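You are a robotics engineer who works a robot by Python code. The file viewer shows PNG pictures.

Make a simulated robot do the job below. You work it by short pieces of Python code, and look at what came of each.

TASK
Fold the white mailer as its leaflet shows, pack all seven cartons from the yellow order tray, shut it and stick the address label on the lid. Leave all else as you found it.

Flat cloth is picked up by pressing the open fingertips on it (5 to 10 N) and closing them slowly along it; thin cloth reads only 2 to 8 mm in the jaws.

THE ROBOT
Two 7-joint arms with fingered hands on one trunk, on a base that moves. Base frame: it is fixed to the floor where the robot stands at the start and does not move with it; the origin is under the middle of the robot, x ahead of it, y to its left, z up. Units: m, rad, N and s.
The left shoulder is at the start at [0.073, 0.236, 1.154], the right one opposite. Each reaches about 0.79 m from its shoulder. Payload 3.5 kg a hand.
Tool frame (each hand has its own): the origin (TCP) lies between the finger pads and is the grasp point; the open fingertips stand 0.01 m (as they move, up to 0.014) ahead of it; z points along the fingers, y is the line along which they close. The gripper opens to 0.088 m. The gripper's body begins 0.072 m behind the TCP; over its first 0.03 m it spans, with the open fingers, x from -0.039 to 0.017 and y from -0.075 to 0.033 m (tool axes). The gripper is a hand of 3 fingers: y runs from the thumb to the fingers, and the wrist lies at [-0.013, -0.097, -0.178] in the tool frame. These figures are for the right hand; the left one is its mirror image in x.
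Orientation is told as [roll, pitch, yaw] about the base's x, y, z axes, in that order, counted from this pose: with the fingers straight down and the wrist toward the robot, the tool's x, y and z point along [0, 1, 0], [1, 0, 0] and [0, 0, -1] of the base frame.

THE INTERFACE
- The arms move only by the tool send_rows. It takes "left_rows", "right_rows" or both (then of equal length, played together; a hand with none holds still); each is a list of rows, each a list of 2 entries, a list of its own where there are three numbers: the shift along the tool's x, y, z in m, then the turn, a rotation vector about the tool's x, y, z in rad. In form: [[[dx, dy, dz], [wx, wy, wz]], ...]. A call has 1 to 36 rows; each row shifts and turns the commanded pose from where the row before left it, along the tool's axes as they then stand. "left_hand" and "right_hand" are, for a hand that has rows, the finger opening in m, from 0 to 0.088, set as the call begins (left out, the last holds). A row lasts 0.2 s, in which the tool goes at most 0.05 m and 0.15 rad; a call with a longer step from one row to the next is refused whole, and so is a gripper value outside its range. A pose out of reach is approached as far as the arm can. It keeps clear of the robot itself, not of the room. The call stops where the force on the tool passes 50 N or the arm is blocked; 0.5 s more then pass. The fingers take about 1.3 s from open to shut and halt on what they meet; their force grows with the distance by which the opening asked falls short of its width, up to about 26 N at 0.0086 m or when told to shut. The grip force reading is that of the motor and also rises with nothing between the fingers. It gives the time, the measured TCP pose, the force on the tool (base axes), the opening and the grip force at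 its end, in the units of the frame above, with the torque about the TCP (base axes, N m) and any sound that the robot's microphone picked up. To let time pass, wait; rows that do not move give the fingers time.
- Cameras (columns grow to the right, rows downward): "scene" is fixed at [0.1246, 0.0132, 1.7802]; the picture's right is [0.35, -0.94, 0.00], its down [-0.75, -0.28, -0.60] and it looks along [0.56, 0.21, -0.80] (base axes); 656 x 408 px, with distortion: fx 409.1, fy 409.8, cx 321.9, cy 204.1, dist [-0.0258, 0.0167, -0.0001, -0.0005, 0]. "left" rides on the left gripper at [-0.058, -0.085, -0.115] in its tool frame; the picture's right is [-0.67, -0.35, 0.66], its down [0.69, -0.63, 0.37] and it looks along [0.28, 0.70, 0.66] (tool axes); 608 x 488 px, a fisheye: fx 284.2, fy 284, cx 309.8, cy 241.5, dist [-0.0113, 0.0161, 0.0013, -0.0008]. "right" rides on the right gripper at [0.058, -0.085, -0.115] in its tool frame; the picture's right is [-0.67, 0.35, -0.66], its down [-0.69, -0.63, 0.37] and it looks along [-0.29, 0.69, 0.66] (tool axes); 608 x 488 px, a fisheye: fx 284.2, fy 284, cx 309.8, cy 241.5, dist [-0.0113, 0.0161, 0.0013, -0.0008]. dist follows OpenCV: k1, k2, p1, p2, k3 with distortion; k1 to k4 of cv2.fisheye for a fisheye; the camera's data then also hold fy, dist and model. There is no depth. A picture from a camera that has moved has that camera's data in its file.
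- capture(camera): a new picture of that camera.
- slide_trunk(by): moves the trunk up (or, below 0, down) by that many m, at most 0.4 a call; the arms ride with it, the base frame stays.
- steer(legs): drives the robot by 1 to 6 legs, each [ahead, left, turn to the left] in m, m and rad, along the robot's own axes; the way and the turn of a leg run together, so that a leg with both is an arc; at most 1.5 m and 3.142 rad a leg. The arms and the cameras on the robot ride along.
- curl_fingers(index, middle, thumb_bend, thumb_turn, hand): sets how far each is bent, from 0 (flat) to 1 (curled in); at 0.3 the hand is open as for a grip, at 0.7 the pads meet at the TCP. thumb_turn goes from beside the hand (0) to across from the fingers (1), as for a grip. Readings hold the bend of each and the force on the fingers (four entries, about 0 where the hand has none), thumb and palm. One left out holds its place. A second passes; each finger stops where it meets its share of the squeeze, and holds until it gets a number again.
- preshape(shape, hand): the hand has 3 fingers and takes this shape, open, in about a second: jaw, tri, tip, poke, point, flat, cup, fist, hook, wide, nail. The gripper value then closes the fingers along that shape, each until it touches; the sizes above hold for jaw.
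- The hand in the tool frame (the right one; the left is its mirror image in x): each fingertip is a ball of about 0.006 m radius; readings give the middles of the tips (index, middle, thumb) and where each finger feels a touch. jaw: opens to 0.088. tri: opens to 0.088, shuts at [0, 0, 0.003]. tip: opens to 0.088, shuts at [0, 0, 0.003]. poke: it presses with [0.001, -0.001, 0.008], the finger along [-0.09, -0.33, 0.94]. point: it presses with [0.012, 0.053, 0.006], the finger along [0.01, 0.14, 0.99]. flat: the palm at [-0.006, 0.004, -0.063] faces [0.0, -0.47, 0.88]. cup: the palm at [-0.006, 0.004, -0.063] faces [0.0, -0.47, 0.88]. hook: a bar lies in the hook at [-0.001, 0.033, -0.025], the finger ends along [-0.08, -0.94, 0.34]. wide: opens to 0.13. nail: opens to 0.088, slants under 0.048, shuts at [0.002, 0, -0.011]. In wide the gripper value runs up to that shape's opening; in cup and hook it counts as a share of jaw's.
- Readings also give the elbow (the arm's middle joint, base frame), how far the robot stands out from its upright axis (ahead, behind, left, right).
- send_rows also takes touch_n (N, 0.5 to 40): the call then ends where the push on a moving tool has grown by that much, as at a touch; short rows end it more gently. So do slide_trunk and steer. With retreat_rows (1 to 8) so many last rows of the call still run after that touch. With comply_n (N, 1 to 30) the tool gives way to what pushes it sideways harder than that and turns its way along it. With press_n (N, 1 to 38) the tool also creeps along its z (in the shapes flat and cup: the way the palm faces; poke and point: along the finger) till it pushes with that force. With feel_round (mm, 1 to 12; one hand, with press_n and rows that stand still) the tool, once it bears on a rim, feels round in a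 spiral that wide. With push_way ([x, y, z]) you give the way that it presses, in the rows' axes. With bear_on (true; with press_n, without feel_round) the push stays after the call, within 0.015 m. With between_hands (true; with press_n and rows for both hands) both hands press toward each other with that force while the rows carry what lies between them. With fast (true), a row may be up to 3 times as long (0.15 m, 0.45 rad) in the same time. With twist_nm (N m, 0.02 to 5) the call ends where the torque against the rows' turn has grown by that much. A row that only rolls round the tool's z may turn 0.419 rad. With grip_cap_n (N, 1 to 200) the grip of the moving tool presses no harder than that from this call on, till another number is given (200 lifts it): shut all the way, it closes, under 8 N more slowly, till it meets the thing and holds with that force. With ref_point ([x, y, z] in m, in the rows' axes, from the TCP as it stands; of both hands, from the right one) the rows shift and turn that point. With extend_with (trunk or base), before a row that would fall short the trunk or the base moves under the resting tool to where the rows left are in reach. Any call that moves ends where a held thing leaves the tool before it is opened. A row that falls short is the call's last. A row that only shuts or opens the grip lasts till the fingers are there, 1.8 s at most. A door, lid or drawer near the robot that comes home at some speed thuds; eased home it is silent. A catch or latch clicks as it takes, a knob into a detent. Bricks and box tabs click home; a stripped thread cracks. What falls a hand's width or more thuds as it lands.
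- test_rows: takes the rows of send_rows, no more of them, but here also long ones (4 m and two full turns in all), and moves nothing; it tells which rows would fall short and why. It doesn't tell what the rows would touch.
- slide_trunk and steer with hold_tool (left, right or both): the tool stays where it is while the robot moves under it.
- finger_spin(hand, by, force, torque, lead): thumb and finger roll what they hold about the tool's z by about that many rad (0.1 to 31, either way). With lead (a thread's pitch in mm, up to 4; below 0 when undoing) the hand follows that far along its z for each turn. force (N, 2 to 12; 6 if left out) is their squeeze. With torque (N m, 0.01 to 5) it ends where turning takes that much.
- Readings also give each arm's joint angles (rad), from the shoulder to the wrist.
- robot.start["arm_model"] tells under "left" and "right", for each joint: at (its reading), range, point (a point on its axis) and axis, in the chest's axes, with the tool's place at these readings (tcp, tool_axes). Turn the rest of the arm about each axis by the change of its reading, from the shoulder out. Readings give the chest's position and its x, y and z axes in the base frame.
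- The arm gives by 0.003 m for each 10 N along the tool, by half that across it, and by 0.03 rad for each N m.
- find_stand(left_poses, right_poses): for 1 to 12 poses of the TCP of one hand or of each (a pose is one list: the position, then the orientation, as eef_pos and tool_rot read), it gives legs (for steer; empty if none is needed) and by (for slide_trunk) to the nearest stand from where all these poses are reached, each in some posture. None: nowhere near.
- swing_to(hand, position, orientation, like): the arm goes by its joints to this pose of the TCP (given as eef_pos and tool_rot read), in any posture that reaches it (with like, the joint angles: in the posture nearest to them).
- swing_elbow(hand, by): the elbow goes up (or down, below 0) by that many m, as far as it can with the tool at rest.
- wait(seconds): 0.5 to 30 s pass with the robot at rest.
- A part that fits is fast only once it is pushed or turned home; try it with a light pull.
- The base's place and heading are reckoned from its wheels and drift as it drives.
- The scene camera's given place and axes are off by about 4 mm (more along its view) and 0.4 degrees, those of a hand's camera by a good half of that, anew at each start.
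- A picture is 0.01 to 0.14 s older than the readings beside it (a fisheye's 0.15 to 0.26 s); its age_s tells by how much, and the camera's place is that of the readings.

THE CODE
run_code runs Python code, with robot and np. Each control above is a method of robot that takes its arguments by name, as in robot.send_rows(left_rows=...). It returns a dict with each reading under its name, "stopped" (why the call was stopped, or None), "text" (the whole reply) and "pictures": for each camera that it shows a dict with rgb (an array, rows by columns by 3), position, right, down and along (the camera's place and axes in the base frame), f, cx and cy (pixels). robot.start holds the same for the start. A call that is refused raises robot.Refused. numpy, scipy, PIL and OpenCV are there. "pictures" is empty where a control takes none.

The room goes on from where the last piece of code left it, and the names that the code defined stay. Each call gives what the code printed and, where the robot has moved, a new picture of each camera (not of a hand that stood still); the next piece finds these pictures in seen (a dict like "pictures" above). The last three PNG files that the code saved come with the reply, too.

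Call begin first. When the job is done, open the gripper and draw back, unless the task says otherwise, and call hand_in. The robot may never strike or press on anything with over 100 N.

Request:
begin()

```text
The code runs in /workdir/runs/start0.
time_s: 0.0
left_eef_pos: [0.4718, 0.2078, 1.0575]
left_tool_rot: [0.0, 0.003, 0.003]
left_ft_force: [-0.2, 0.6, 0.7]
left_torque: [0.04, 0.03, 0.01]
left_gripper_width: 0.0876
left_grasp_force: 0.2
left_shape: jaw
left_bend: [0.3, 0.3, 0.3, 0.97]
left_finger forces: [0.0, 0.0, 0.1, 0.1, 0.1, 0.1]
left_fingertips: [[-0.0045, 0.0497, 0.0024], [0.0086, 0.05, 0.0031], [0.0006, -0.0507, 0.0011]]
left_joint angles: [1.283, 1.288, -0.75, 2.227, 1.775, -1.895, 1.791]
left_elbow: [0.258, 0.4753, 1.1699]
right_eef_pos: [0.4453, -0.1742, 1.0906]
right_tool_rot: [0.001, 0.001, 0.002]
right_ft_force: [0.0, -0.4, 0.1]
right_torque: [0.0, 0.01, 0.01]
right_gripper_width: 0.0877
right_grasp_force: 0.1
right_shape: jaw
right_bend: [0.3, 0.3, 0.3, 0.97]
right_finger forces: [0.0, 0.0, 0.0, 0.0, 0.0, 0.1]
right_fingertips: [[0.0053, 0.0484, 0.0026], [-0.0087, 0.0504, 0.0031], [0.0005, -0.0504, 0.0011]]
right_joint angles: [1.874, 1.379, -1.309, 2.292, -2.29, 1.66, -2.253]
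right_elbow: [0.2454, -0.4549, 1.2718]
trunk travel left (down, up): [-0.225, 0.23]
robot x, y, heading: [0.0009, -0.0037, -0.006]
stands out: [0.536, 0.23, 0.542, 0.523]
chest position: [0.0156, -0.0001, 1.149]
chest axes: [[0.9898, 0.0, -0.1427], [0.0, 1.0, -0.0001], [0.1427, 0.0001, 0.9898]]
at 0 s; pictures: scene, right, left
```

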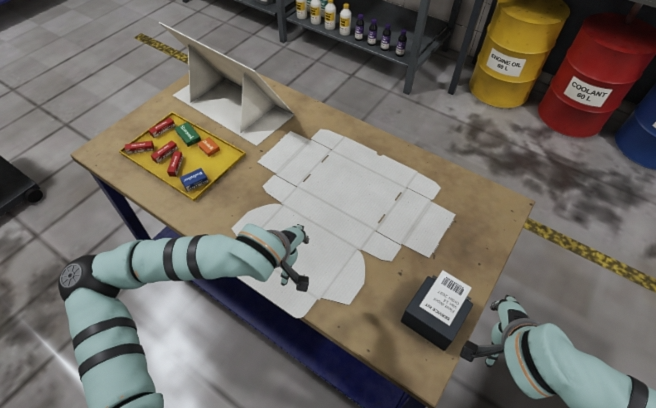

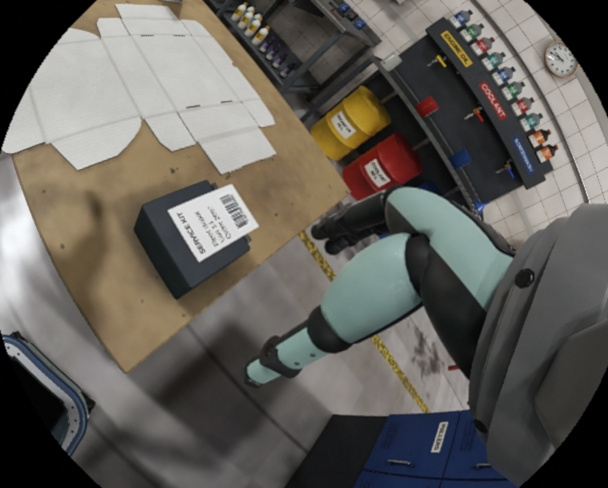

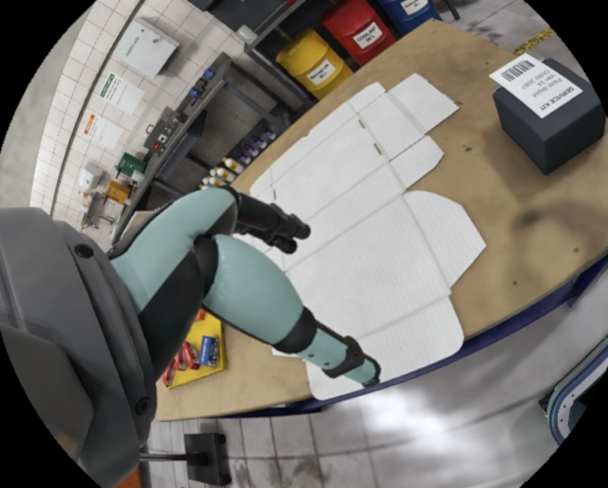

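```python
import cv2, numpy as np
from PIL import Image
print(robot.start.keys())
P=robot.start['pictures']
for k,v in P.items():
    print(k,{a:(b if a!='rgb' else b.shape) for a,b in v.items()})
def save(name,img,scale=2,crop=None):
    if crop is not None:
        x0,y0,x1,y1=crop; img=img[y0:y1,x0:x1]
    img=cv2.resize(img,None,fx=scale,fy=scale,interpolation=cv2.INTER_CUBIC)
    Image.fromarray(img).save(name)
save('a.png',P['scene']['rgb'],3,(60,0,560,408))
print(robot.start['arm_model'])
print(robot.start['text'])
```

```text
dict_keys(['stopped', 'text', 'time_s', 'left_eef_pos', 'left_tool_rot', 'left_ft_force', 'left_torque', 'left_gripper_width', 'left_grasp_force', 'left_shape', 'left_bend', 'left_finger forces', 'left_fingertips', 'left_joint angles', 'left_elbow', 'right_eef_pos', 'right_tool_rot', 'right_ft_force', 'right_torque', 'right_gripper_width', 'right_grasp_force', 'right_shape', 'right_bend', 'right_finger forces', 'right_fingertips', 'right_joint angles', 'right_elbow', 'trunk travel left (down, up)', 'robot x, y, heading', 'stands out', 'chest position', 'chest axes', 'pictures', 'arm_model'])
scene {'position': array([0.1246, 0.0132, 1.7802]), 'right': array([ 0.3543, -0.9351,  0.    ]), 'down': array([-0.7508, -0.2844, -0.5961]), 'along': array([ 0.5574,  0.2112, -0.8029]), 'f': 409.1, 'cx': 321.9, 'cy': 204.1, 'fy': 409.8, 'dist': array([-0.0258,  0.0167, -0.0001, -0.0005,  0.    ]), 'model': 'radial', 'age_s': 0.022, 'rgb': (408, 656, 3)}
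right {'position': array([ 0.3594, -0.1156,  1.2073]), 'right': array([ 0.3494, -0.6715,  0.6534]), 'down': array([-0.631 , -0.6842, -0.3658]), 'along': array([ 0.6926, -0.2845, -0.6628]), 'f': 284.2, 'cx': 309.8, 'cy': 241.5, 'fy': 284.0, 'dist': array([-0.0113,  0.0161,  0.0013, -0.0008]), 'model': 'fisheye', 'age_s': 0.21, 'rgb': (488, 608, 3)}
left {'position': array([0.3875, 0.1485, 1.1712]), 'right': array([-0.3489, -0.6701, -0.6552]), 'down': array([-0.6304,  0.6852, -0.3649]), 'along': array([ 0.6934,  0.2857, -0.6614]), 'f': 284.2, 'cx': 309.8, 'cy': 241.5, 'fy': 284.0, 'dist': array([-0.0113,  0.0161,  0.0013, -0.0008]), 'model': 'fisheye', 'age_s': 0.223, 'rgb': (488, 608, 3)}
{'left': {'at': [1.28264, 1.28805, -0.74962, 2.22634, 1.775, -1.8963, 1.79071], 'range': [[-1.15192, 2.96706], [-0.40143, 2.56563], [-2.56563, 2.56563], [0.03491, 2.51327], [-2.86234, 2.86234], [-2.86234, 2.86234], [-3.00197, 3.00197]], 'point': [[0.0364, 0.1729, 0.0009], [0.0555, 0.236, 0.0145], [0.1031, 0.3123, 0.0235], [0.236, 0.4752, 0.0561], [0.2865, 0.4008, 0.0896], [0.3399, 0.221, 0.1406], [0.379, 0.221, 0.1019]], 'axis': [[0.0009, -0.9553, -0.2956], [0.2814, -0.2835, 0.9168], [-0.5274, -0.8438, -0.099], [0.395, -0.1403, -0.9079], [-0.2748, 0.925, -0.2625], [-0.9501, 0.1878, -0.249], [-0.7109, -0.0003, 0.7033]], 'slides': [False, False, False, False, False, False, False], 'tcp': [0.4615, 0.2083, -0.0213], 'tool_axes': [[-0.0009, 1.0, -0.0005], [0.9895, 0.001, 0.1444], [0.1444, -0.0004, -0.9895]]}, 'right': {'at': [1.87431, 1.37951, -1.30917, 2.29109, -2.29022, 1.66016, -2.25357], 'range': [[-1.15192, 2.96706], [-0.40143, 2.56563], [-2.56563, 2.56563], [0.03491, 2.51327], [-2.86234, 2.86234], [-2.86234, 2.86234], [-3.00197, 3.00197]], 'point': [[0.0365, -0.1732, 0.0008], [0.0554, -0.2329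, 0.0256], [0.096, -0.3052, 0.0614], [0.2118, -0.4572, 0.155], [0.259, -0.375, 0.1701], [0.3087, -0.1871, 0.1699], [0.3478, -0.187, 0.1312]], 'axis': [[-0.0009, -0.9554, 0.2954], [0.3015, -0.2819, -0.9108], [0.4491, -0.8007, 0.3965], [-0.5088, 0.1355, 0.8501], [0.2558, 0.9667, -0.001], [-0.1171, 0.5475, -0.8286], [0.7106, 0.0008, -0.7036]], 'slides': [False, False, False, False, False, False, False], 'tcp': [0.4302, -0.1742, 0.0079], 'tool_axes': [[0.0002, 1.0, 0.0014], [0.9896, -0.0004, 0.1441], [0.1441, 0.0013, -0.9896]]}}
time_s: 0.0
left_eef_pos: [0.4718, 0.2078, 1.0575]
left_tool_rot: [0.0, 0.003, 0.003]
left_ft_force: [-0.2, 0.6, 0.7]
left_torque: [0.04, 0.03, 0.01]
left_gripper_width: 0.0876
left_grasp_force: 0.2
left_shape: jaw
left_bend: [0.3, 0.3, 0.3, 0.97]
left_finger forces: [0.0, 0.0, 0.1, 0.1, 0.1, 0.1]
left_fingertips: [[-0.0045, 0.0497, 0.0024], [0.0086, 0.05, 0.0031], [0.0006, -0.0507, 0.0011]]
left_joint angles: [1.283, 1.288, -0.75, 2.227, 1.775, -1.895, 1.791]
left_elbow: [0.258, 0.4753, 1.1699]
right_eef_pos: [0.4453, -0.1742, 1.0906]
right_tool_rot: [0.001, 0.001, 0.002]
right_ft_force: [0.0, -0.4, 0.1]
right_torque: [0.0, 0.01, 0.01]
right_gripper_width: 0.0877
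right_grasp_force: 0.1
right_shape: jaw
right_bend: [0.3, 0.3, 0.3, 0.97]
right_finger forces: [0.0, 0.0, 0.0, 0.0, 0.0, 0.1]
right_fingertips: [[0.0053, 0.0484, 0.0026], [-0.0087, 0.0504, 0.0031], [0.0005, -0.0504, 0.0011]]
right_joint angles: [1.874, 1.379, -1.309, 2.292, -2.29, 1.66, -2.253]
right_elbow: [0.2454, -0.4549, 1.2718]
trunk travel left (down, up): [-0.225, 0.23]
robot x, y, heading: [0.0009, -0.0037, -0.006]
stands out: [0.536, 0.23, 0.542, 0.523]
chest position: [0.0156, -0.0001, 1.149]
chest axes: [[0.9898, 0.0, -0.1427], [0.0, 1.0, -0.0001], [0.1427, 0.0001, 0.9898]]
at 0 s; pictures: a.png
```

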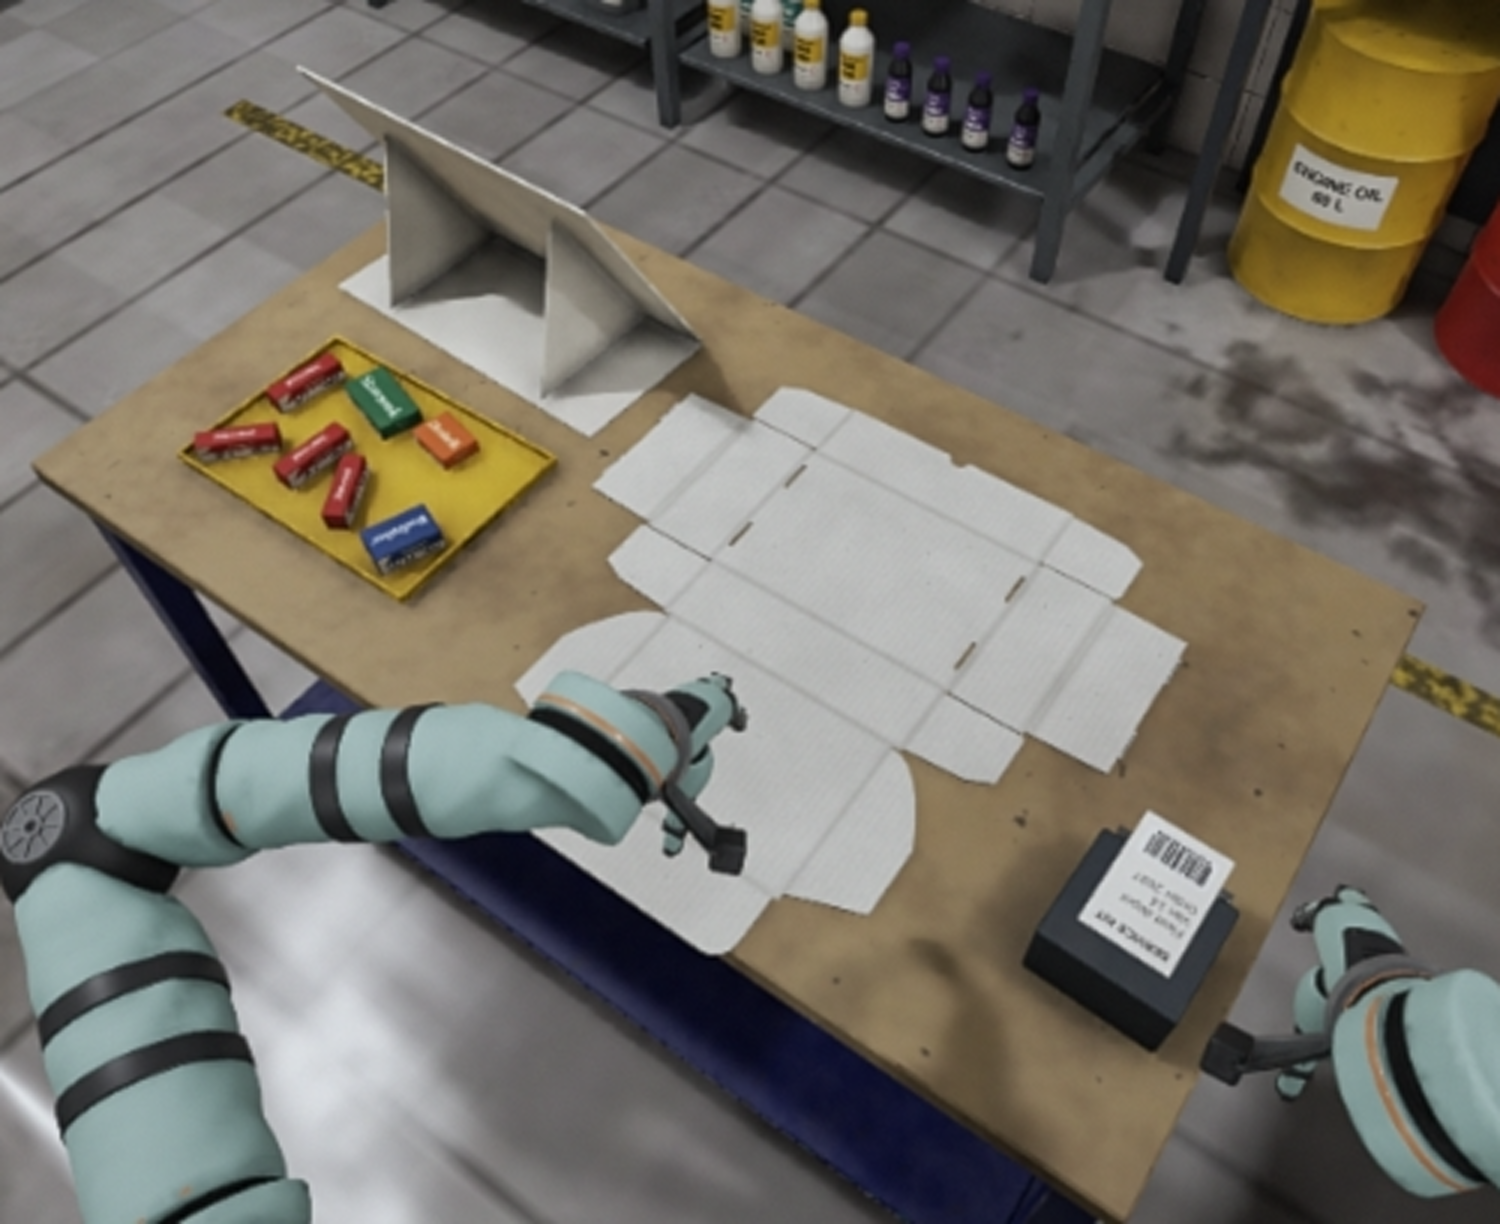

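```python
lib = r'''
import cv2, numpy as np
from PIL import Image
from scipy.spatial.transform import Rotation as Rot
np.set_printoptions(precision=4,suppress=True,linewidth=160)
def save(name,img,scale=2,crop=None):
    if crop is not None:
        x0,y0,x1,y1=crop; img=img[y0:y1,x0:x1]
    img=cv2.resize(img,None,fx=scale,fy=scale,interpolation=cv2.INTER_CUBIC)
    Image.fromarray(img).save(name)
def camR(c):
    R=np.array([c['right'],c['down'],c['along']]).T
    u,s,vt=np.linalg.svd(R); return u@vt
def camK(c): return np.array([[c['f'],0,c['cx']],[0,c['fy'],c['cy']],[0,0,1.]])
def proj(c,X):
    X=np.asarray(X,float); sh=X.shape[:-1]
    p=(X.reshape(-1,3)-c['position'])@camR(c)
    d=c['dist']
    if c['model']=='fisheye':
        r=np.hypot(p[:,0],p[:,1]); th=np.arctan2(r,p[:,2])
        thd=th*(1+d[0]*th**2+d[1]*th**4+d[2]*th**6+d[3]*th**8)
        thd=np.where(th>1.7,10,thd)
        s=thd/np.maximum(r,1e-12); x=p[:,0]*s; y=p[:,1]*s
    else:
        z=np.where(p[:,2]>1e-3,p[:,2],1e-3)
        a=p[:,0]/z; b=p[:,1]/z; r2=a*a+b*b
        k=1+d[0]*r2+d[1]*r2**2+d[4]*r2**3
        x=a*k+2*d[2]*a*b+d[3]*(r2+2*a*a); y=b*k+d[2]*(r2+2*b*b)+2*d[3]*a*b
    return np.stack([c['f']*x+c['cx'],c['fy']*y+c['cy']],-1).reshape(sh+(2,))
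def ray(c,uv):
    x=(uv[0]-c['cx'])/c['f']; y=(uv[1]-c['cy'])/c['fy']; d=c['dist']
    if c['model']=='fisheye':
        thd=np.hypot(x,y); th=thd
        for _ in range(20): th=thd/(1+d[0]*th**2+d[1]*th**4+d[2]*th**6+d[3]*th**8)
        v=np.array([x/max(thd,1e-9)*np.sin(th),y/max(thd,1e-9)*np.sin(th),np.cos(th)])
    else:
        p=cv2.undistortPoints(np.array([[uv]],float),camK(c),d)[0,0]
        v=np.array([p[0],p[1],1.]); v/=np.linalg.norm(v)
    return camR(c)@v
def onz(c,uv,z):
    r=ray(c,uv); return c['position']+r*(z-c['position'][2])/r[2]
def onplane(c,uv,p0,n):
    r=ray(c,uv); n=np.array(n,float); return c['position']+r*((np.array(p0)-c['position'])@n)/(r@n)
def tri(*obs):
    A=np.zeros((3,3)); b=np.zeros(3)
    for c,uv in obs:
        r=ray(c,uv); M=np.eye(3)-np.outer(r,r); A+=M; b+=M@c['position']
    X=np.linalg.solve(A,b)
    return X,[float(np.linalg.norm(proj(c,X)-uv).round(1)) for c,uv in obs]
def ortho(c,z,xr,yr,res=0.001,grid=0.05):
    xs=np.arange(xr[1],xr[0],-res); ys=np.arange(yr[1],yr[0],-res)
    X,Y=np.meshgrid(xs,ys,indexing='ij')
    uv=proj(c,np.stack([X,Y,np.full_like(X,z)],-1)).astype(np.float32)
    im=cv2.remap(c['rgb'],uv[...,0],uv[...,1],cv2.INTER_CUBIC)
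    if grid:
        for x in np.arange(np.ceil(xr[0]/grid)*grid,xr[1],grid):
            r=int(round((xr[1]-x)/res)); cv2.line(im,(0,r),(12,r),(255,0,0),1); cv2.putText(im,'%.2f'%x,(14,r+4),0,0.4,(255,0,0),1)
            for y in np.arange(np.ceil(yr[0]/grid)*grid,yr[1],grid):
                cv2.drawMarker(im,(int(round((yr[1]-y)/res)),r),(255,0,0),cv2.MARKER_CROSS,5,1)
        for y in np.arange(np.ceil(yr[0]/grid)*grid,yr[1],grid):
            q=int(round((yr[1]-y)/res)); cv2.line(im,(q,0),(q,12),(255,0,0),1); cv2.putText(im,'%.2f'%y,(q-15,24),0,0.4,(255,0,0),1)
    return im
def pinhole(c,target,fov=0.6,n=900,up=(0,0,1)):
    z=np.array(target,float)-c['position']; z/=np.linalg.norm(z)
    x=np.cross(z,up); x/=np.linalg.norm(x); y=np.cross(z,x)
    f=n/2/np.tan(fov/2)
    u,v=np.meshgrid((np.arange(n)-n/2)/f,(np.arange(n)-n/2)/f)
    D=u[...,None]*x+v[...,None]*y+z
    uv=proj(c,c['position']+D).astype(np.float32)
    im=cv2.remap(c['rgb'],uv[...,0],uv[...,1],cv2.INTER_CUBIC)
    return dict(rgb=im,position=c['position'],right=x,down=y,along=z,f=f,fy=f,cx=n/2,cy=n/2,dist=np.zeros(5),model='radial')
def put(name,im): Image.fromarray(im).save(name)
'''
open('lib.py','w').write(lib); exec(lib)
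P0=robot.start['pictures']
save('a.png',P0['left']['rgb'],3,(200,0,608,420))
save('b.png',P0['right']['rgb'],3,(0,0,400,400))
```

```text
at 0 s; pictures: a.png, b.png
```

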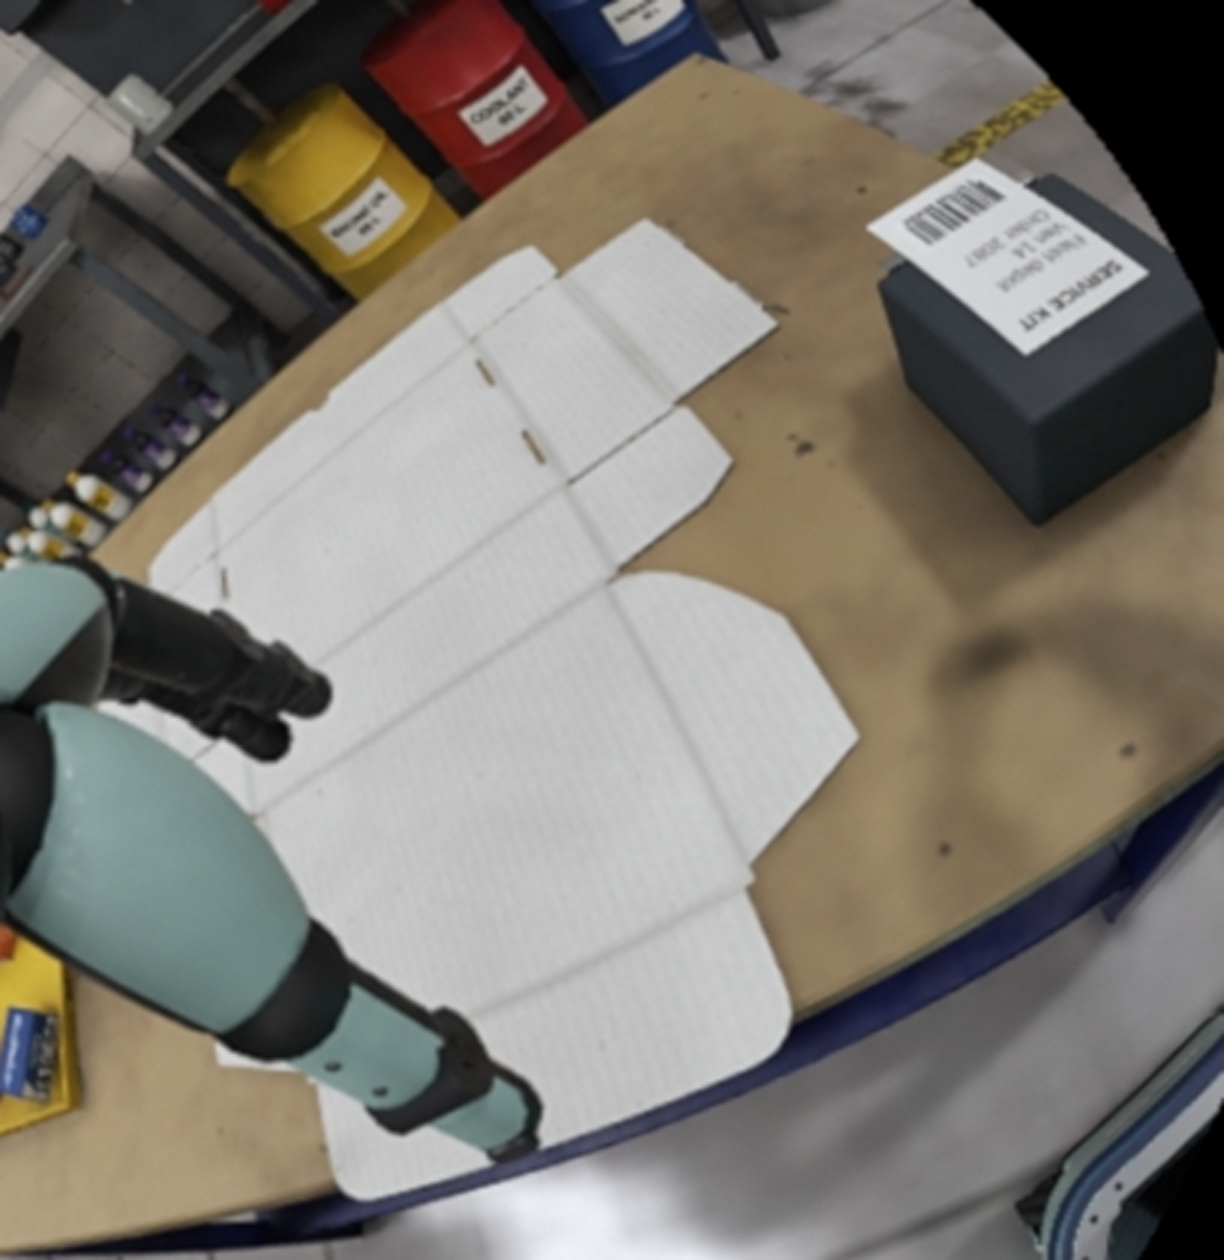

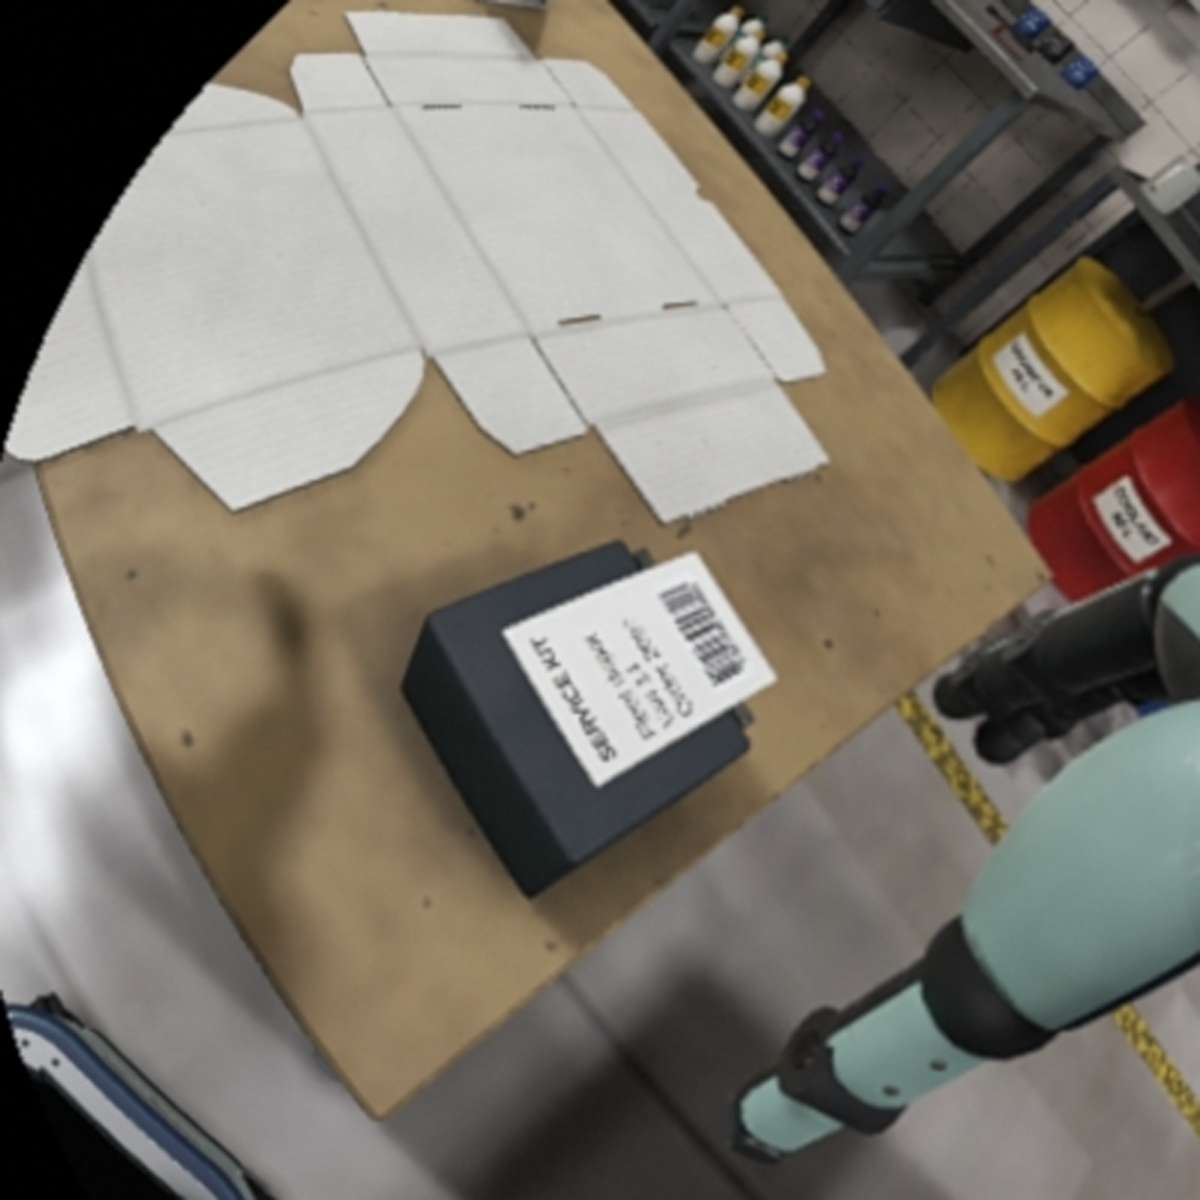

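```python
def S(u,v): return (P0['scene'],np.array([60+(u+.5)/3-.5,(v+.5)/3-.5]))
def L(u,v): return (P0['left'],np.array([200+(u+.5)/3-.5,(v+.5)/3-.5]))
def R_(u,v): return (P0['right'],np.array([(u+.5)/3-.5,(v+.5)/3-.5]))
print(tri(S(965,656),L(533,447),R_(580,320)))
print(tri(S(1015,589),L(485,373),R_(680,305)))
print(tri(S(868,913),L(858,737),R_(236,510)))
print(tri(S(1108,771),L(778,323),R_(665,521)))
print(tri(S(1186,644),L(648,219),R_(828,462)))
print(tri(S(1424,606),L(697,54),R_(1052,577)))
print('label')
print(tri(S(1150,812),L(867,228),R_(696,552)))
print(tri(S(1235,864),L(977,159),R_(777,678)))
print(tri(S(1168,976),L(1148,272),R_(598,787)))
print(tri(S(1079,919),L(1026,352),R_(502,630)))
```

```text
(array([0.7991, 0.0896, 0.8221]), [1.0, 0.7, 1.4])
(array([0.895 , 0.0658, 0.8206]), [1.1, 0.6, 1.5])
(array([0.5217, 0.093 , 0.8248]), [1.3, 1.1, 1.2])
(array([ 0.7225, -0.0633,  0.8238]), [1.4, 1.2, 1.3])
(array([ 0.8876, -0.1054,  0.8213]), [1.1, 1.1, 1.2])
(array([ 1.0215, -0.3181,  0.8191]), [0.3, 0.3, 0.5])
label
(array([ 0.6546, -0.0959,  0.8948]), [1.1, 0.8, 1.4])
(array([ 0.6324, -0.1676,  0.8958]), [0.9, 0.9, 1.1])
(array([ 0.5236, -0.1353,  0.8964]), [1.2, 0.7, 1.5])
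(array([ 0.5434, -0.0625,  0.8986]), [1.2, 0.5, 1.6])
at 0 s; pictures: none, as the robot has not moved
```

```python
put('a.png',ortho(P0['scene'],0.822,(0.25,1.4),(-0.4,1.1),0.001,0.1))
```

```text
at 0 s; pictures: a.png
```

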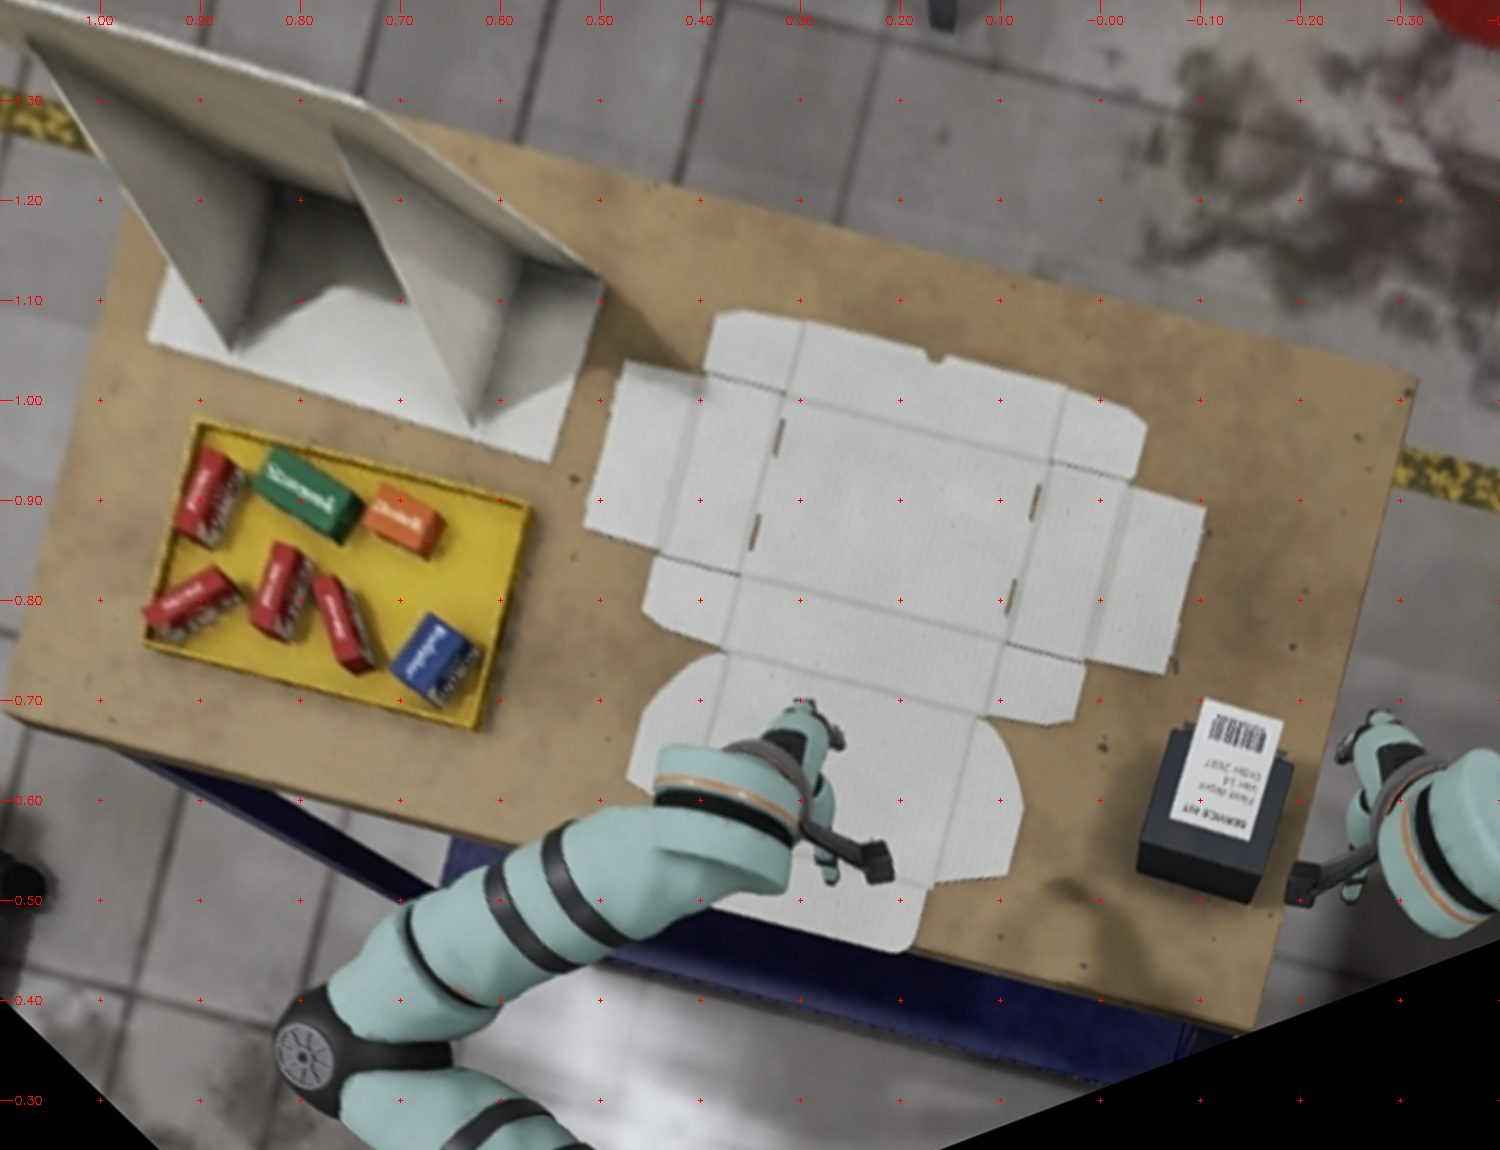

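```python
a=ortho(P0['scene'],0.0,(-0.5,4.0),(-2.5,3.5),0.005,0.5)
put('a.png',a)
put('b.png',ortho(P0['right'],0.0,(-1.5,4.0),(-3.5,2.5),0.005,0.5))
put('c.png',ortho(P0['left'],0.0,(-1.5,4.0),(-2.5,3.5),0.005,0.5))
```

```text
at 0 s; pictures: a.png, b.png, c.png
```

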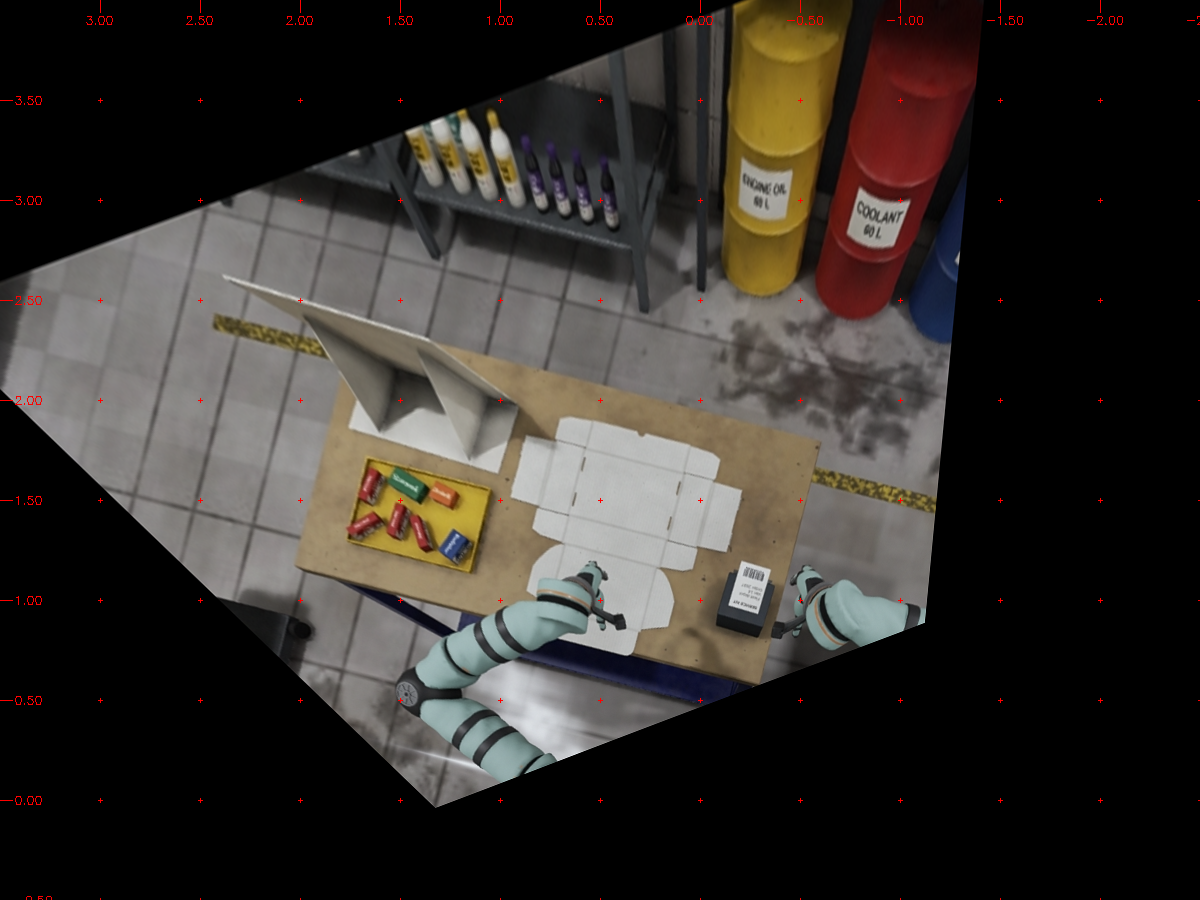

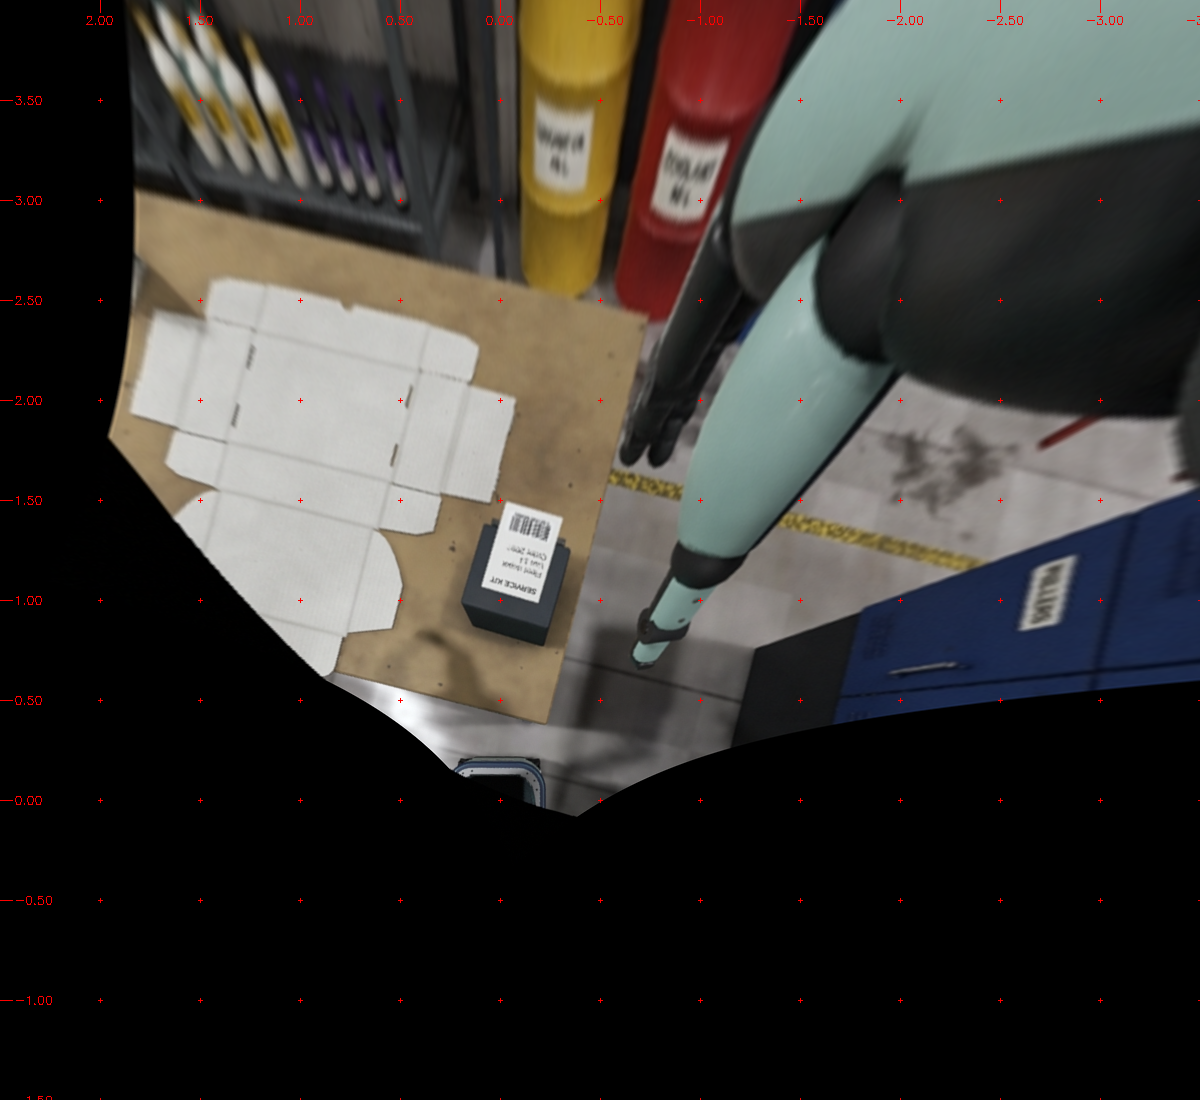

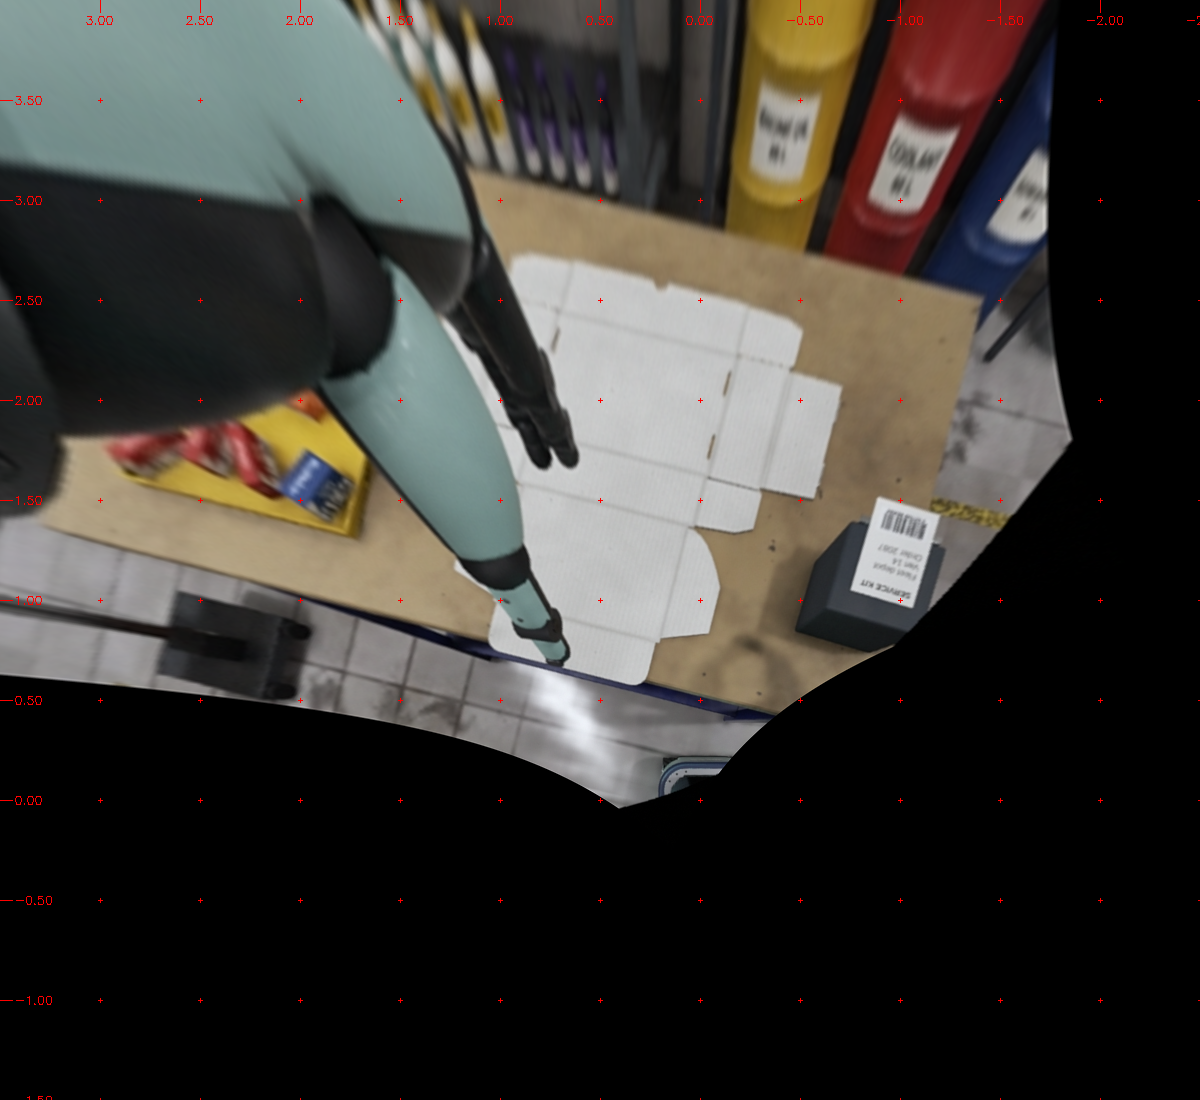

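```python
lib2 = r'''
R0=np.array([[0,1,0],[1,0,0],[0,0,-1.]]).T
def rpy2R(rpy): return Rot.from_euler('xyz',rpy).as_matrix()@R0
def R2rpy(R): return Rot.from_matrix(R@R0.T).as_euler('xyz')
def rv(v): return Rot.from_rotvec(np.array(v,float)).as_matrix()
ST={'r':None}
def upd(r,quiet=False):
    ST['r']=r
    if r.get('stopped') : print('STOPPED:',r['stopped'])
    return r
def pose(h):
    r=ST['r']; return np.array(r[h+'_eef_pos'],float), rpy2R(r[h+'_tool_rot'])
def rows_from(p,R,wps,step=0.03,astep=0.12,n=None):
    rows=[]
    for (p1,R1) in wps:
        p1=np.array(p1,float)
        w=Rot.from_matrix(R.T@R1).as_rotvec()
        k=n or max(1,int(np.ceil(max(np.linalg.norm(p1-p)/step,np.linalg.norm(w)/astep)-1e-6)))
        d=(p1-p)/k
        for i in range(k):
            rows.append([(R.T@d).tolist(),(w/k).tolist()]); R=R@rv(w/k)
        p=p1
    return rows
Z=[[0,0,0],[0,0,0]]
def show(r=None,hands=('left','right')):
    r=r or ST['r']
    for h in hands:
        print(h,'pos',np.array(r[h+'_eef_pos']),'rot',np.array(r[h+'_tool_rot']),'F',r[h+'_ft_force'],'w',r[h+'_gripper_width'],'g',r[h+'_grasp_force'],'elb',r[h+'_elbow'])
'''
open('lib2.py','w').write(lib2); exec(lib2)
ST['r']=robot.start
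p,R=pose('right')
rows=rows_from(p,R,[(p+[-0.03,-0.1,0.08],rpy2R([0,0,-1.0]))])
print(robot.test_rows(right_rows=rows)['text'])
```

```text
every row is in reach
right fingertips at the last pose, as now bent (base frame): [[0.445, -0.313, 1.171], [0.433, -0.321, 1.17], [0.387, -0.232, 1.172]]
at 0 s; pictures: scene
```

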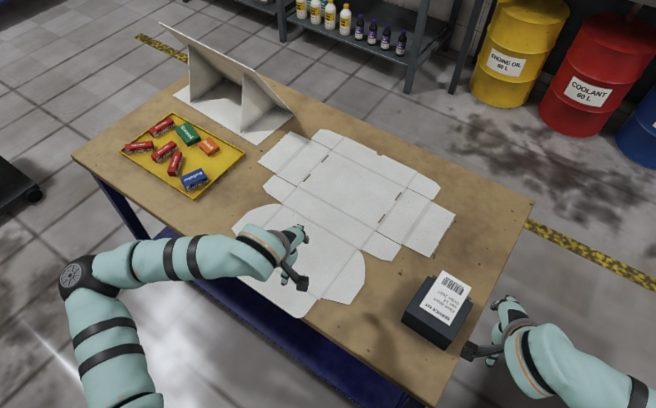

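```python
r=upd(robot.send_rows(right_rows=rows)); print(r['text']); print(r['pictures'].keys())
c=robot.capture(camera='right'); print(c.keys())
put('a.png',ortho(c['pictures']['right'],0.0,(-2,3.0),(-3.5,1.5),0.005,0.5))
```

```text
time_s: 3.0
left_eef_pos: [0.4719, 0.2076, 1.058]
left_tool_rot: [0.0, 0.003, 0.003]
left_ft_force: [0.0, -0.6, -0.7]
left_torque: [0.01, -0.01, -0.02]
left_gripper_width: 0.0876
left_grasp_force: 0.0
left_shape: jaw
left_bend: [0.3, 0.3, 0.3, 0.97]
left_finger forces: [0.0, 0.1, 0.0, 0.0, 0.0, 0.0]
left_fingertips: [[-0.0045, 0.0497, 0.0024], [0.0086, 0.05, 0.0031], [0.0006, -0.0507, 0.0011]]
left_joint angles: [1.286, 1.288, -0.75, 2.224, 1.778, -1.899, 1.791]
left_elbow: [0.2602, 0.477, 1.171]
right_eef_pos: [0.415, -0.2732, 1.1742]
right_tool_rot: [0.003, 0.003, -0.997]
right_ft_force: [-0.3, 0.2, -0.5]
right_torque: [-0.03, 0.01, 0.0]
right_gripper_width: 0.0878
right_grasp_force: 0.1
right_shape: jaw
right_bend: [0.3, 0.3, 0.3, 0.97]
right_finger forces: [0.1, 0.1, 0.0, 0.1, 0.0, 0.0]
right_fingertips: [[0.0053, 0.0484, 0.0026], [-0.0087, 0.0504, 0.0031], [0.0005, -0.0504, 0.0011]]
right_joint angles: [2.327, 1.44, -1.614, 2.143, -2.454, 2.457, -2.065]
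right_elbow: [0.2046, -0.4514, 1.3316]
right joints allow a turn about the tool's z of: [4.712, -1.222]
trunk travel left (down, up): [-0.225, 0.23]
robot x, y, heading: [0.0009, -0.0037, -0.006]
stands out: [0.537, 0.23, 0.542, 0.519]
chest position: [0.0155, -0.0001, 1.1485]
chest axes: [[0.9897, 0.0, -0.143], [0.0, 1.0, -0.0001], [0.143, 0.0001, 0.9897]]
dict_keys([])
dict_keys(['stopped', 'text', 'taken', 'pictures'])
at 3 s; pictures: scene, right, a.png
```

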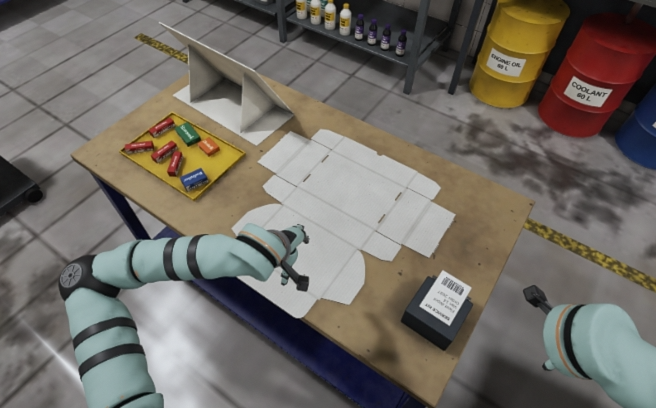

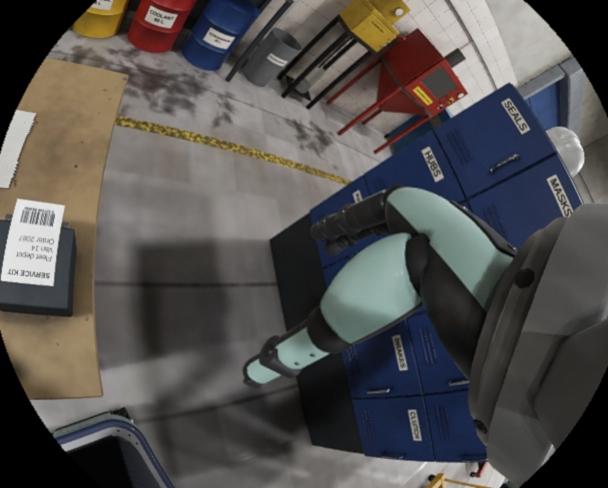

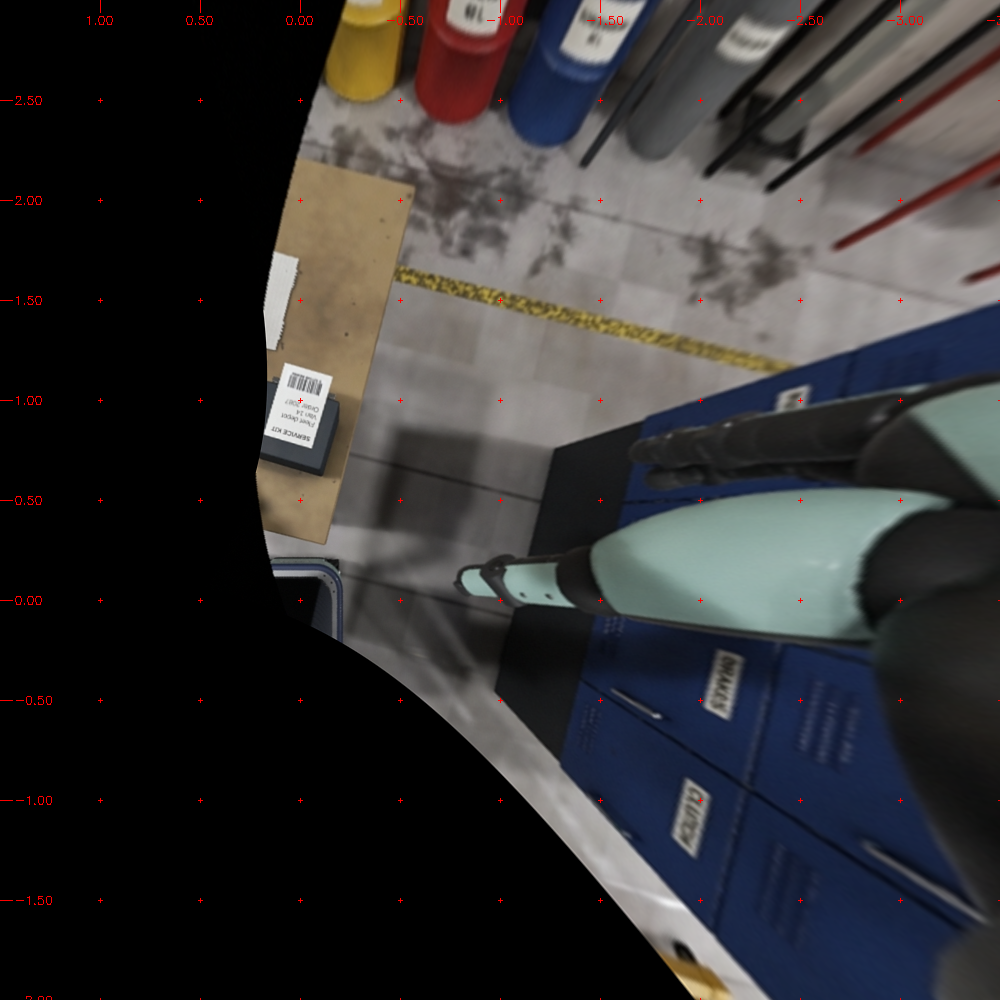

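```python
pl,Rl=pose('left'); pr,Rr=pose('right')
rl=rows_from(pl,Rl,[([0.44,0.2,1.17],R0)],n=10); rr=rows_from(pr,Rr,[([0.44,-0.2,1.17],R0)],n=10)
r=upd(robot.send_rows(left_rows=rl,right_rows=rr)); show()
TH=-0.2493
U=np.array([np.cos(TH),np.sin(TH)]); V=np.array([-np.sin(TH),np.cos(TH)])
def leg_to(xy,hd):
    x,y,h=ST['r']['robot x, y, heading']
    d=np.array(xy)-[x,y]; dh=(hd-h+np.pi)%(2*np.pi)-np.pi
    c,s=np.cos(h),np.sin(h); loc=np.array([c*d[0]+s*d[1],-s*d[0]+c*d[1]])
    if abs(dh)>1e-4:
        A=np.array([[np.sin(dh),-(1-np.cos(dh))],[1-np.cos(dh),np.sin(dh)]])/dh
        loc=np.linalg.solve(A,loc)
    return [float(loc[0]),float(loc[1]),float(dh)]
def drive_uv(u,v,deg):
    r=upd(robot.steer(legs=[leg_to(u*U+v*V,TH+np.radians(deg))]))
    x,y,h=r['robot x, y, heading']; print('uv',np.array([x,y])@U,np.array([x,y])@V,np.degrees(h-TH), r['stands out'],r['time_s'])
    return r
r=drive_uv(-0.02,-0.3,50)
```

```text
left pos [0.4413 0.2008 1.1702] rot [0.    0.003 0.001] F [-0.7, 0.2, 0.7] w 0.0876 g 0.0 elb [0.2495, 0.4655, 1.2447]
right pos [ 0.4403 -0.2005  1.1696] rot [-0.003  0.001 -0.004] F [0.1, 0.0, -0.4] w 0.0878 g 0.2 elb [0.2106, -0.4629, 1.3023]
uv -0.013688634407673619 -0.30087889804380274 50.3228831463402 [0.504, 0.247, 0.531, 0.533] 7.9
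at 8 s; pictures: scene, right, left
```

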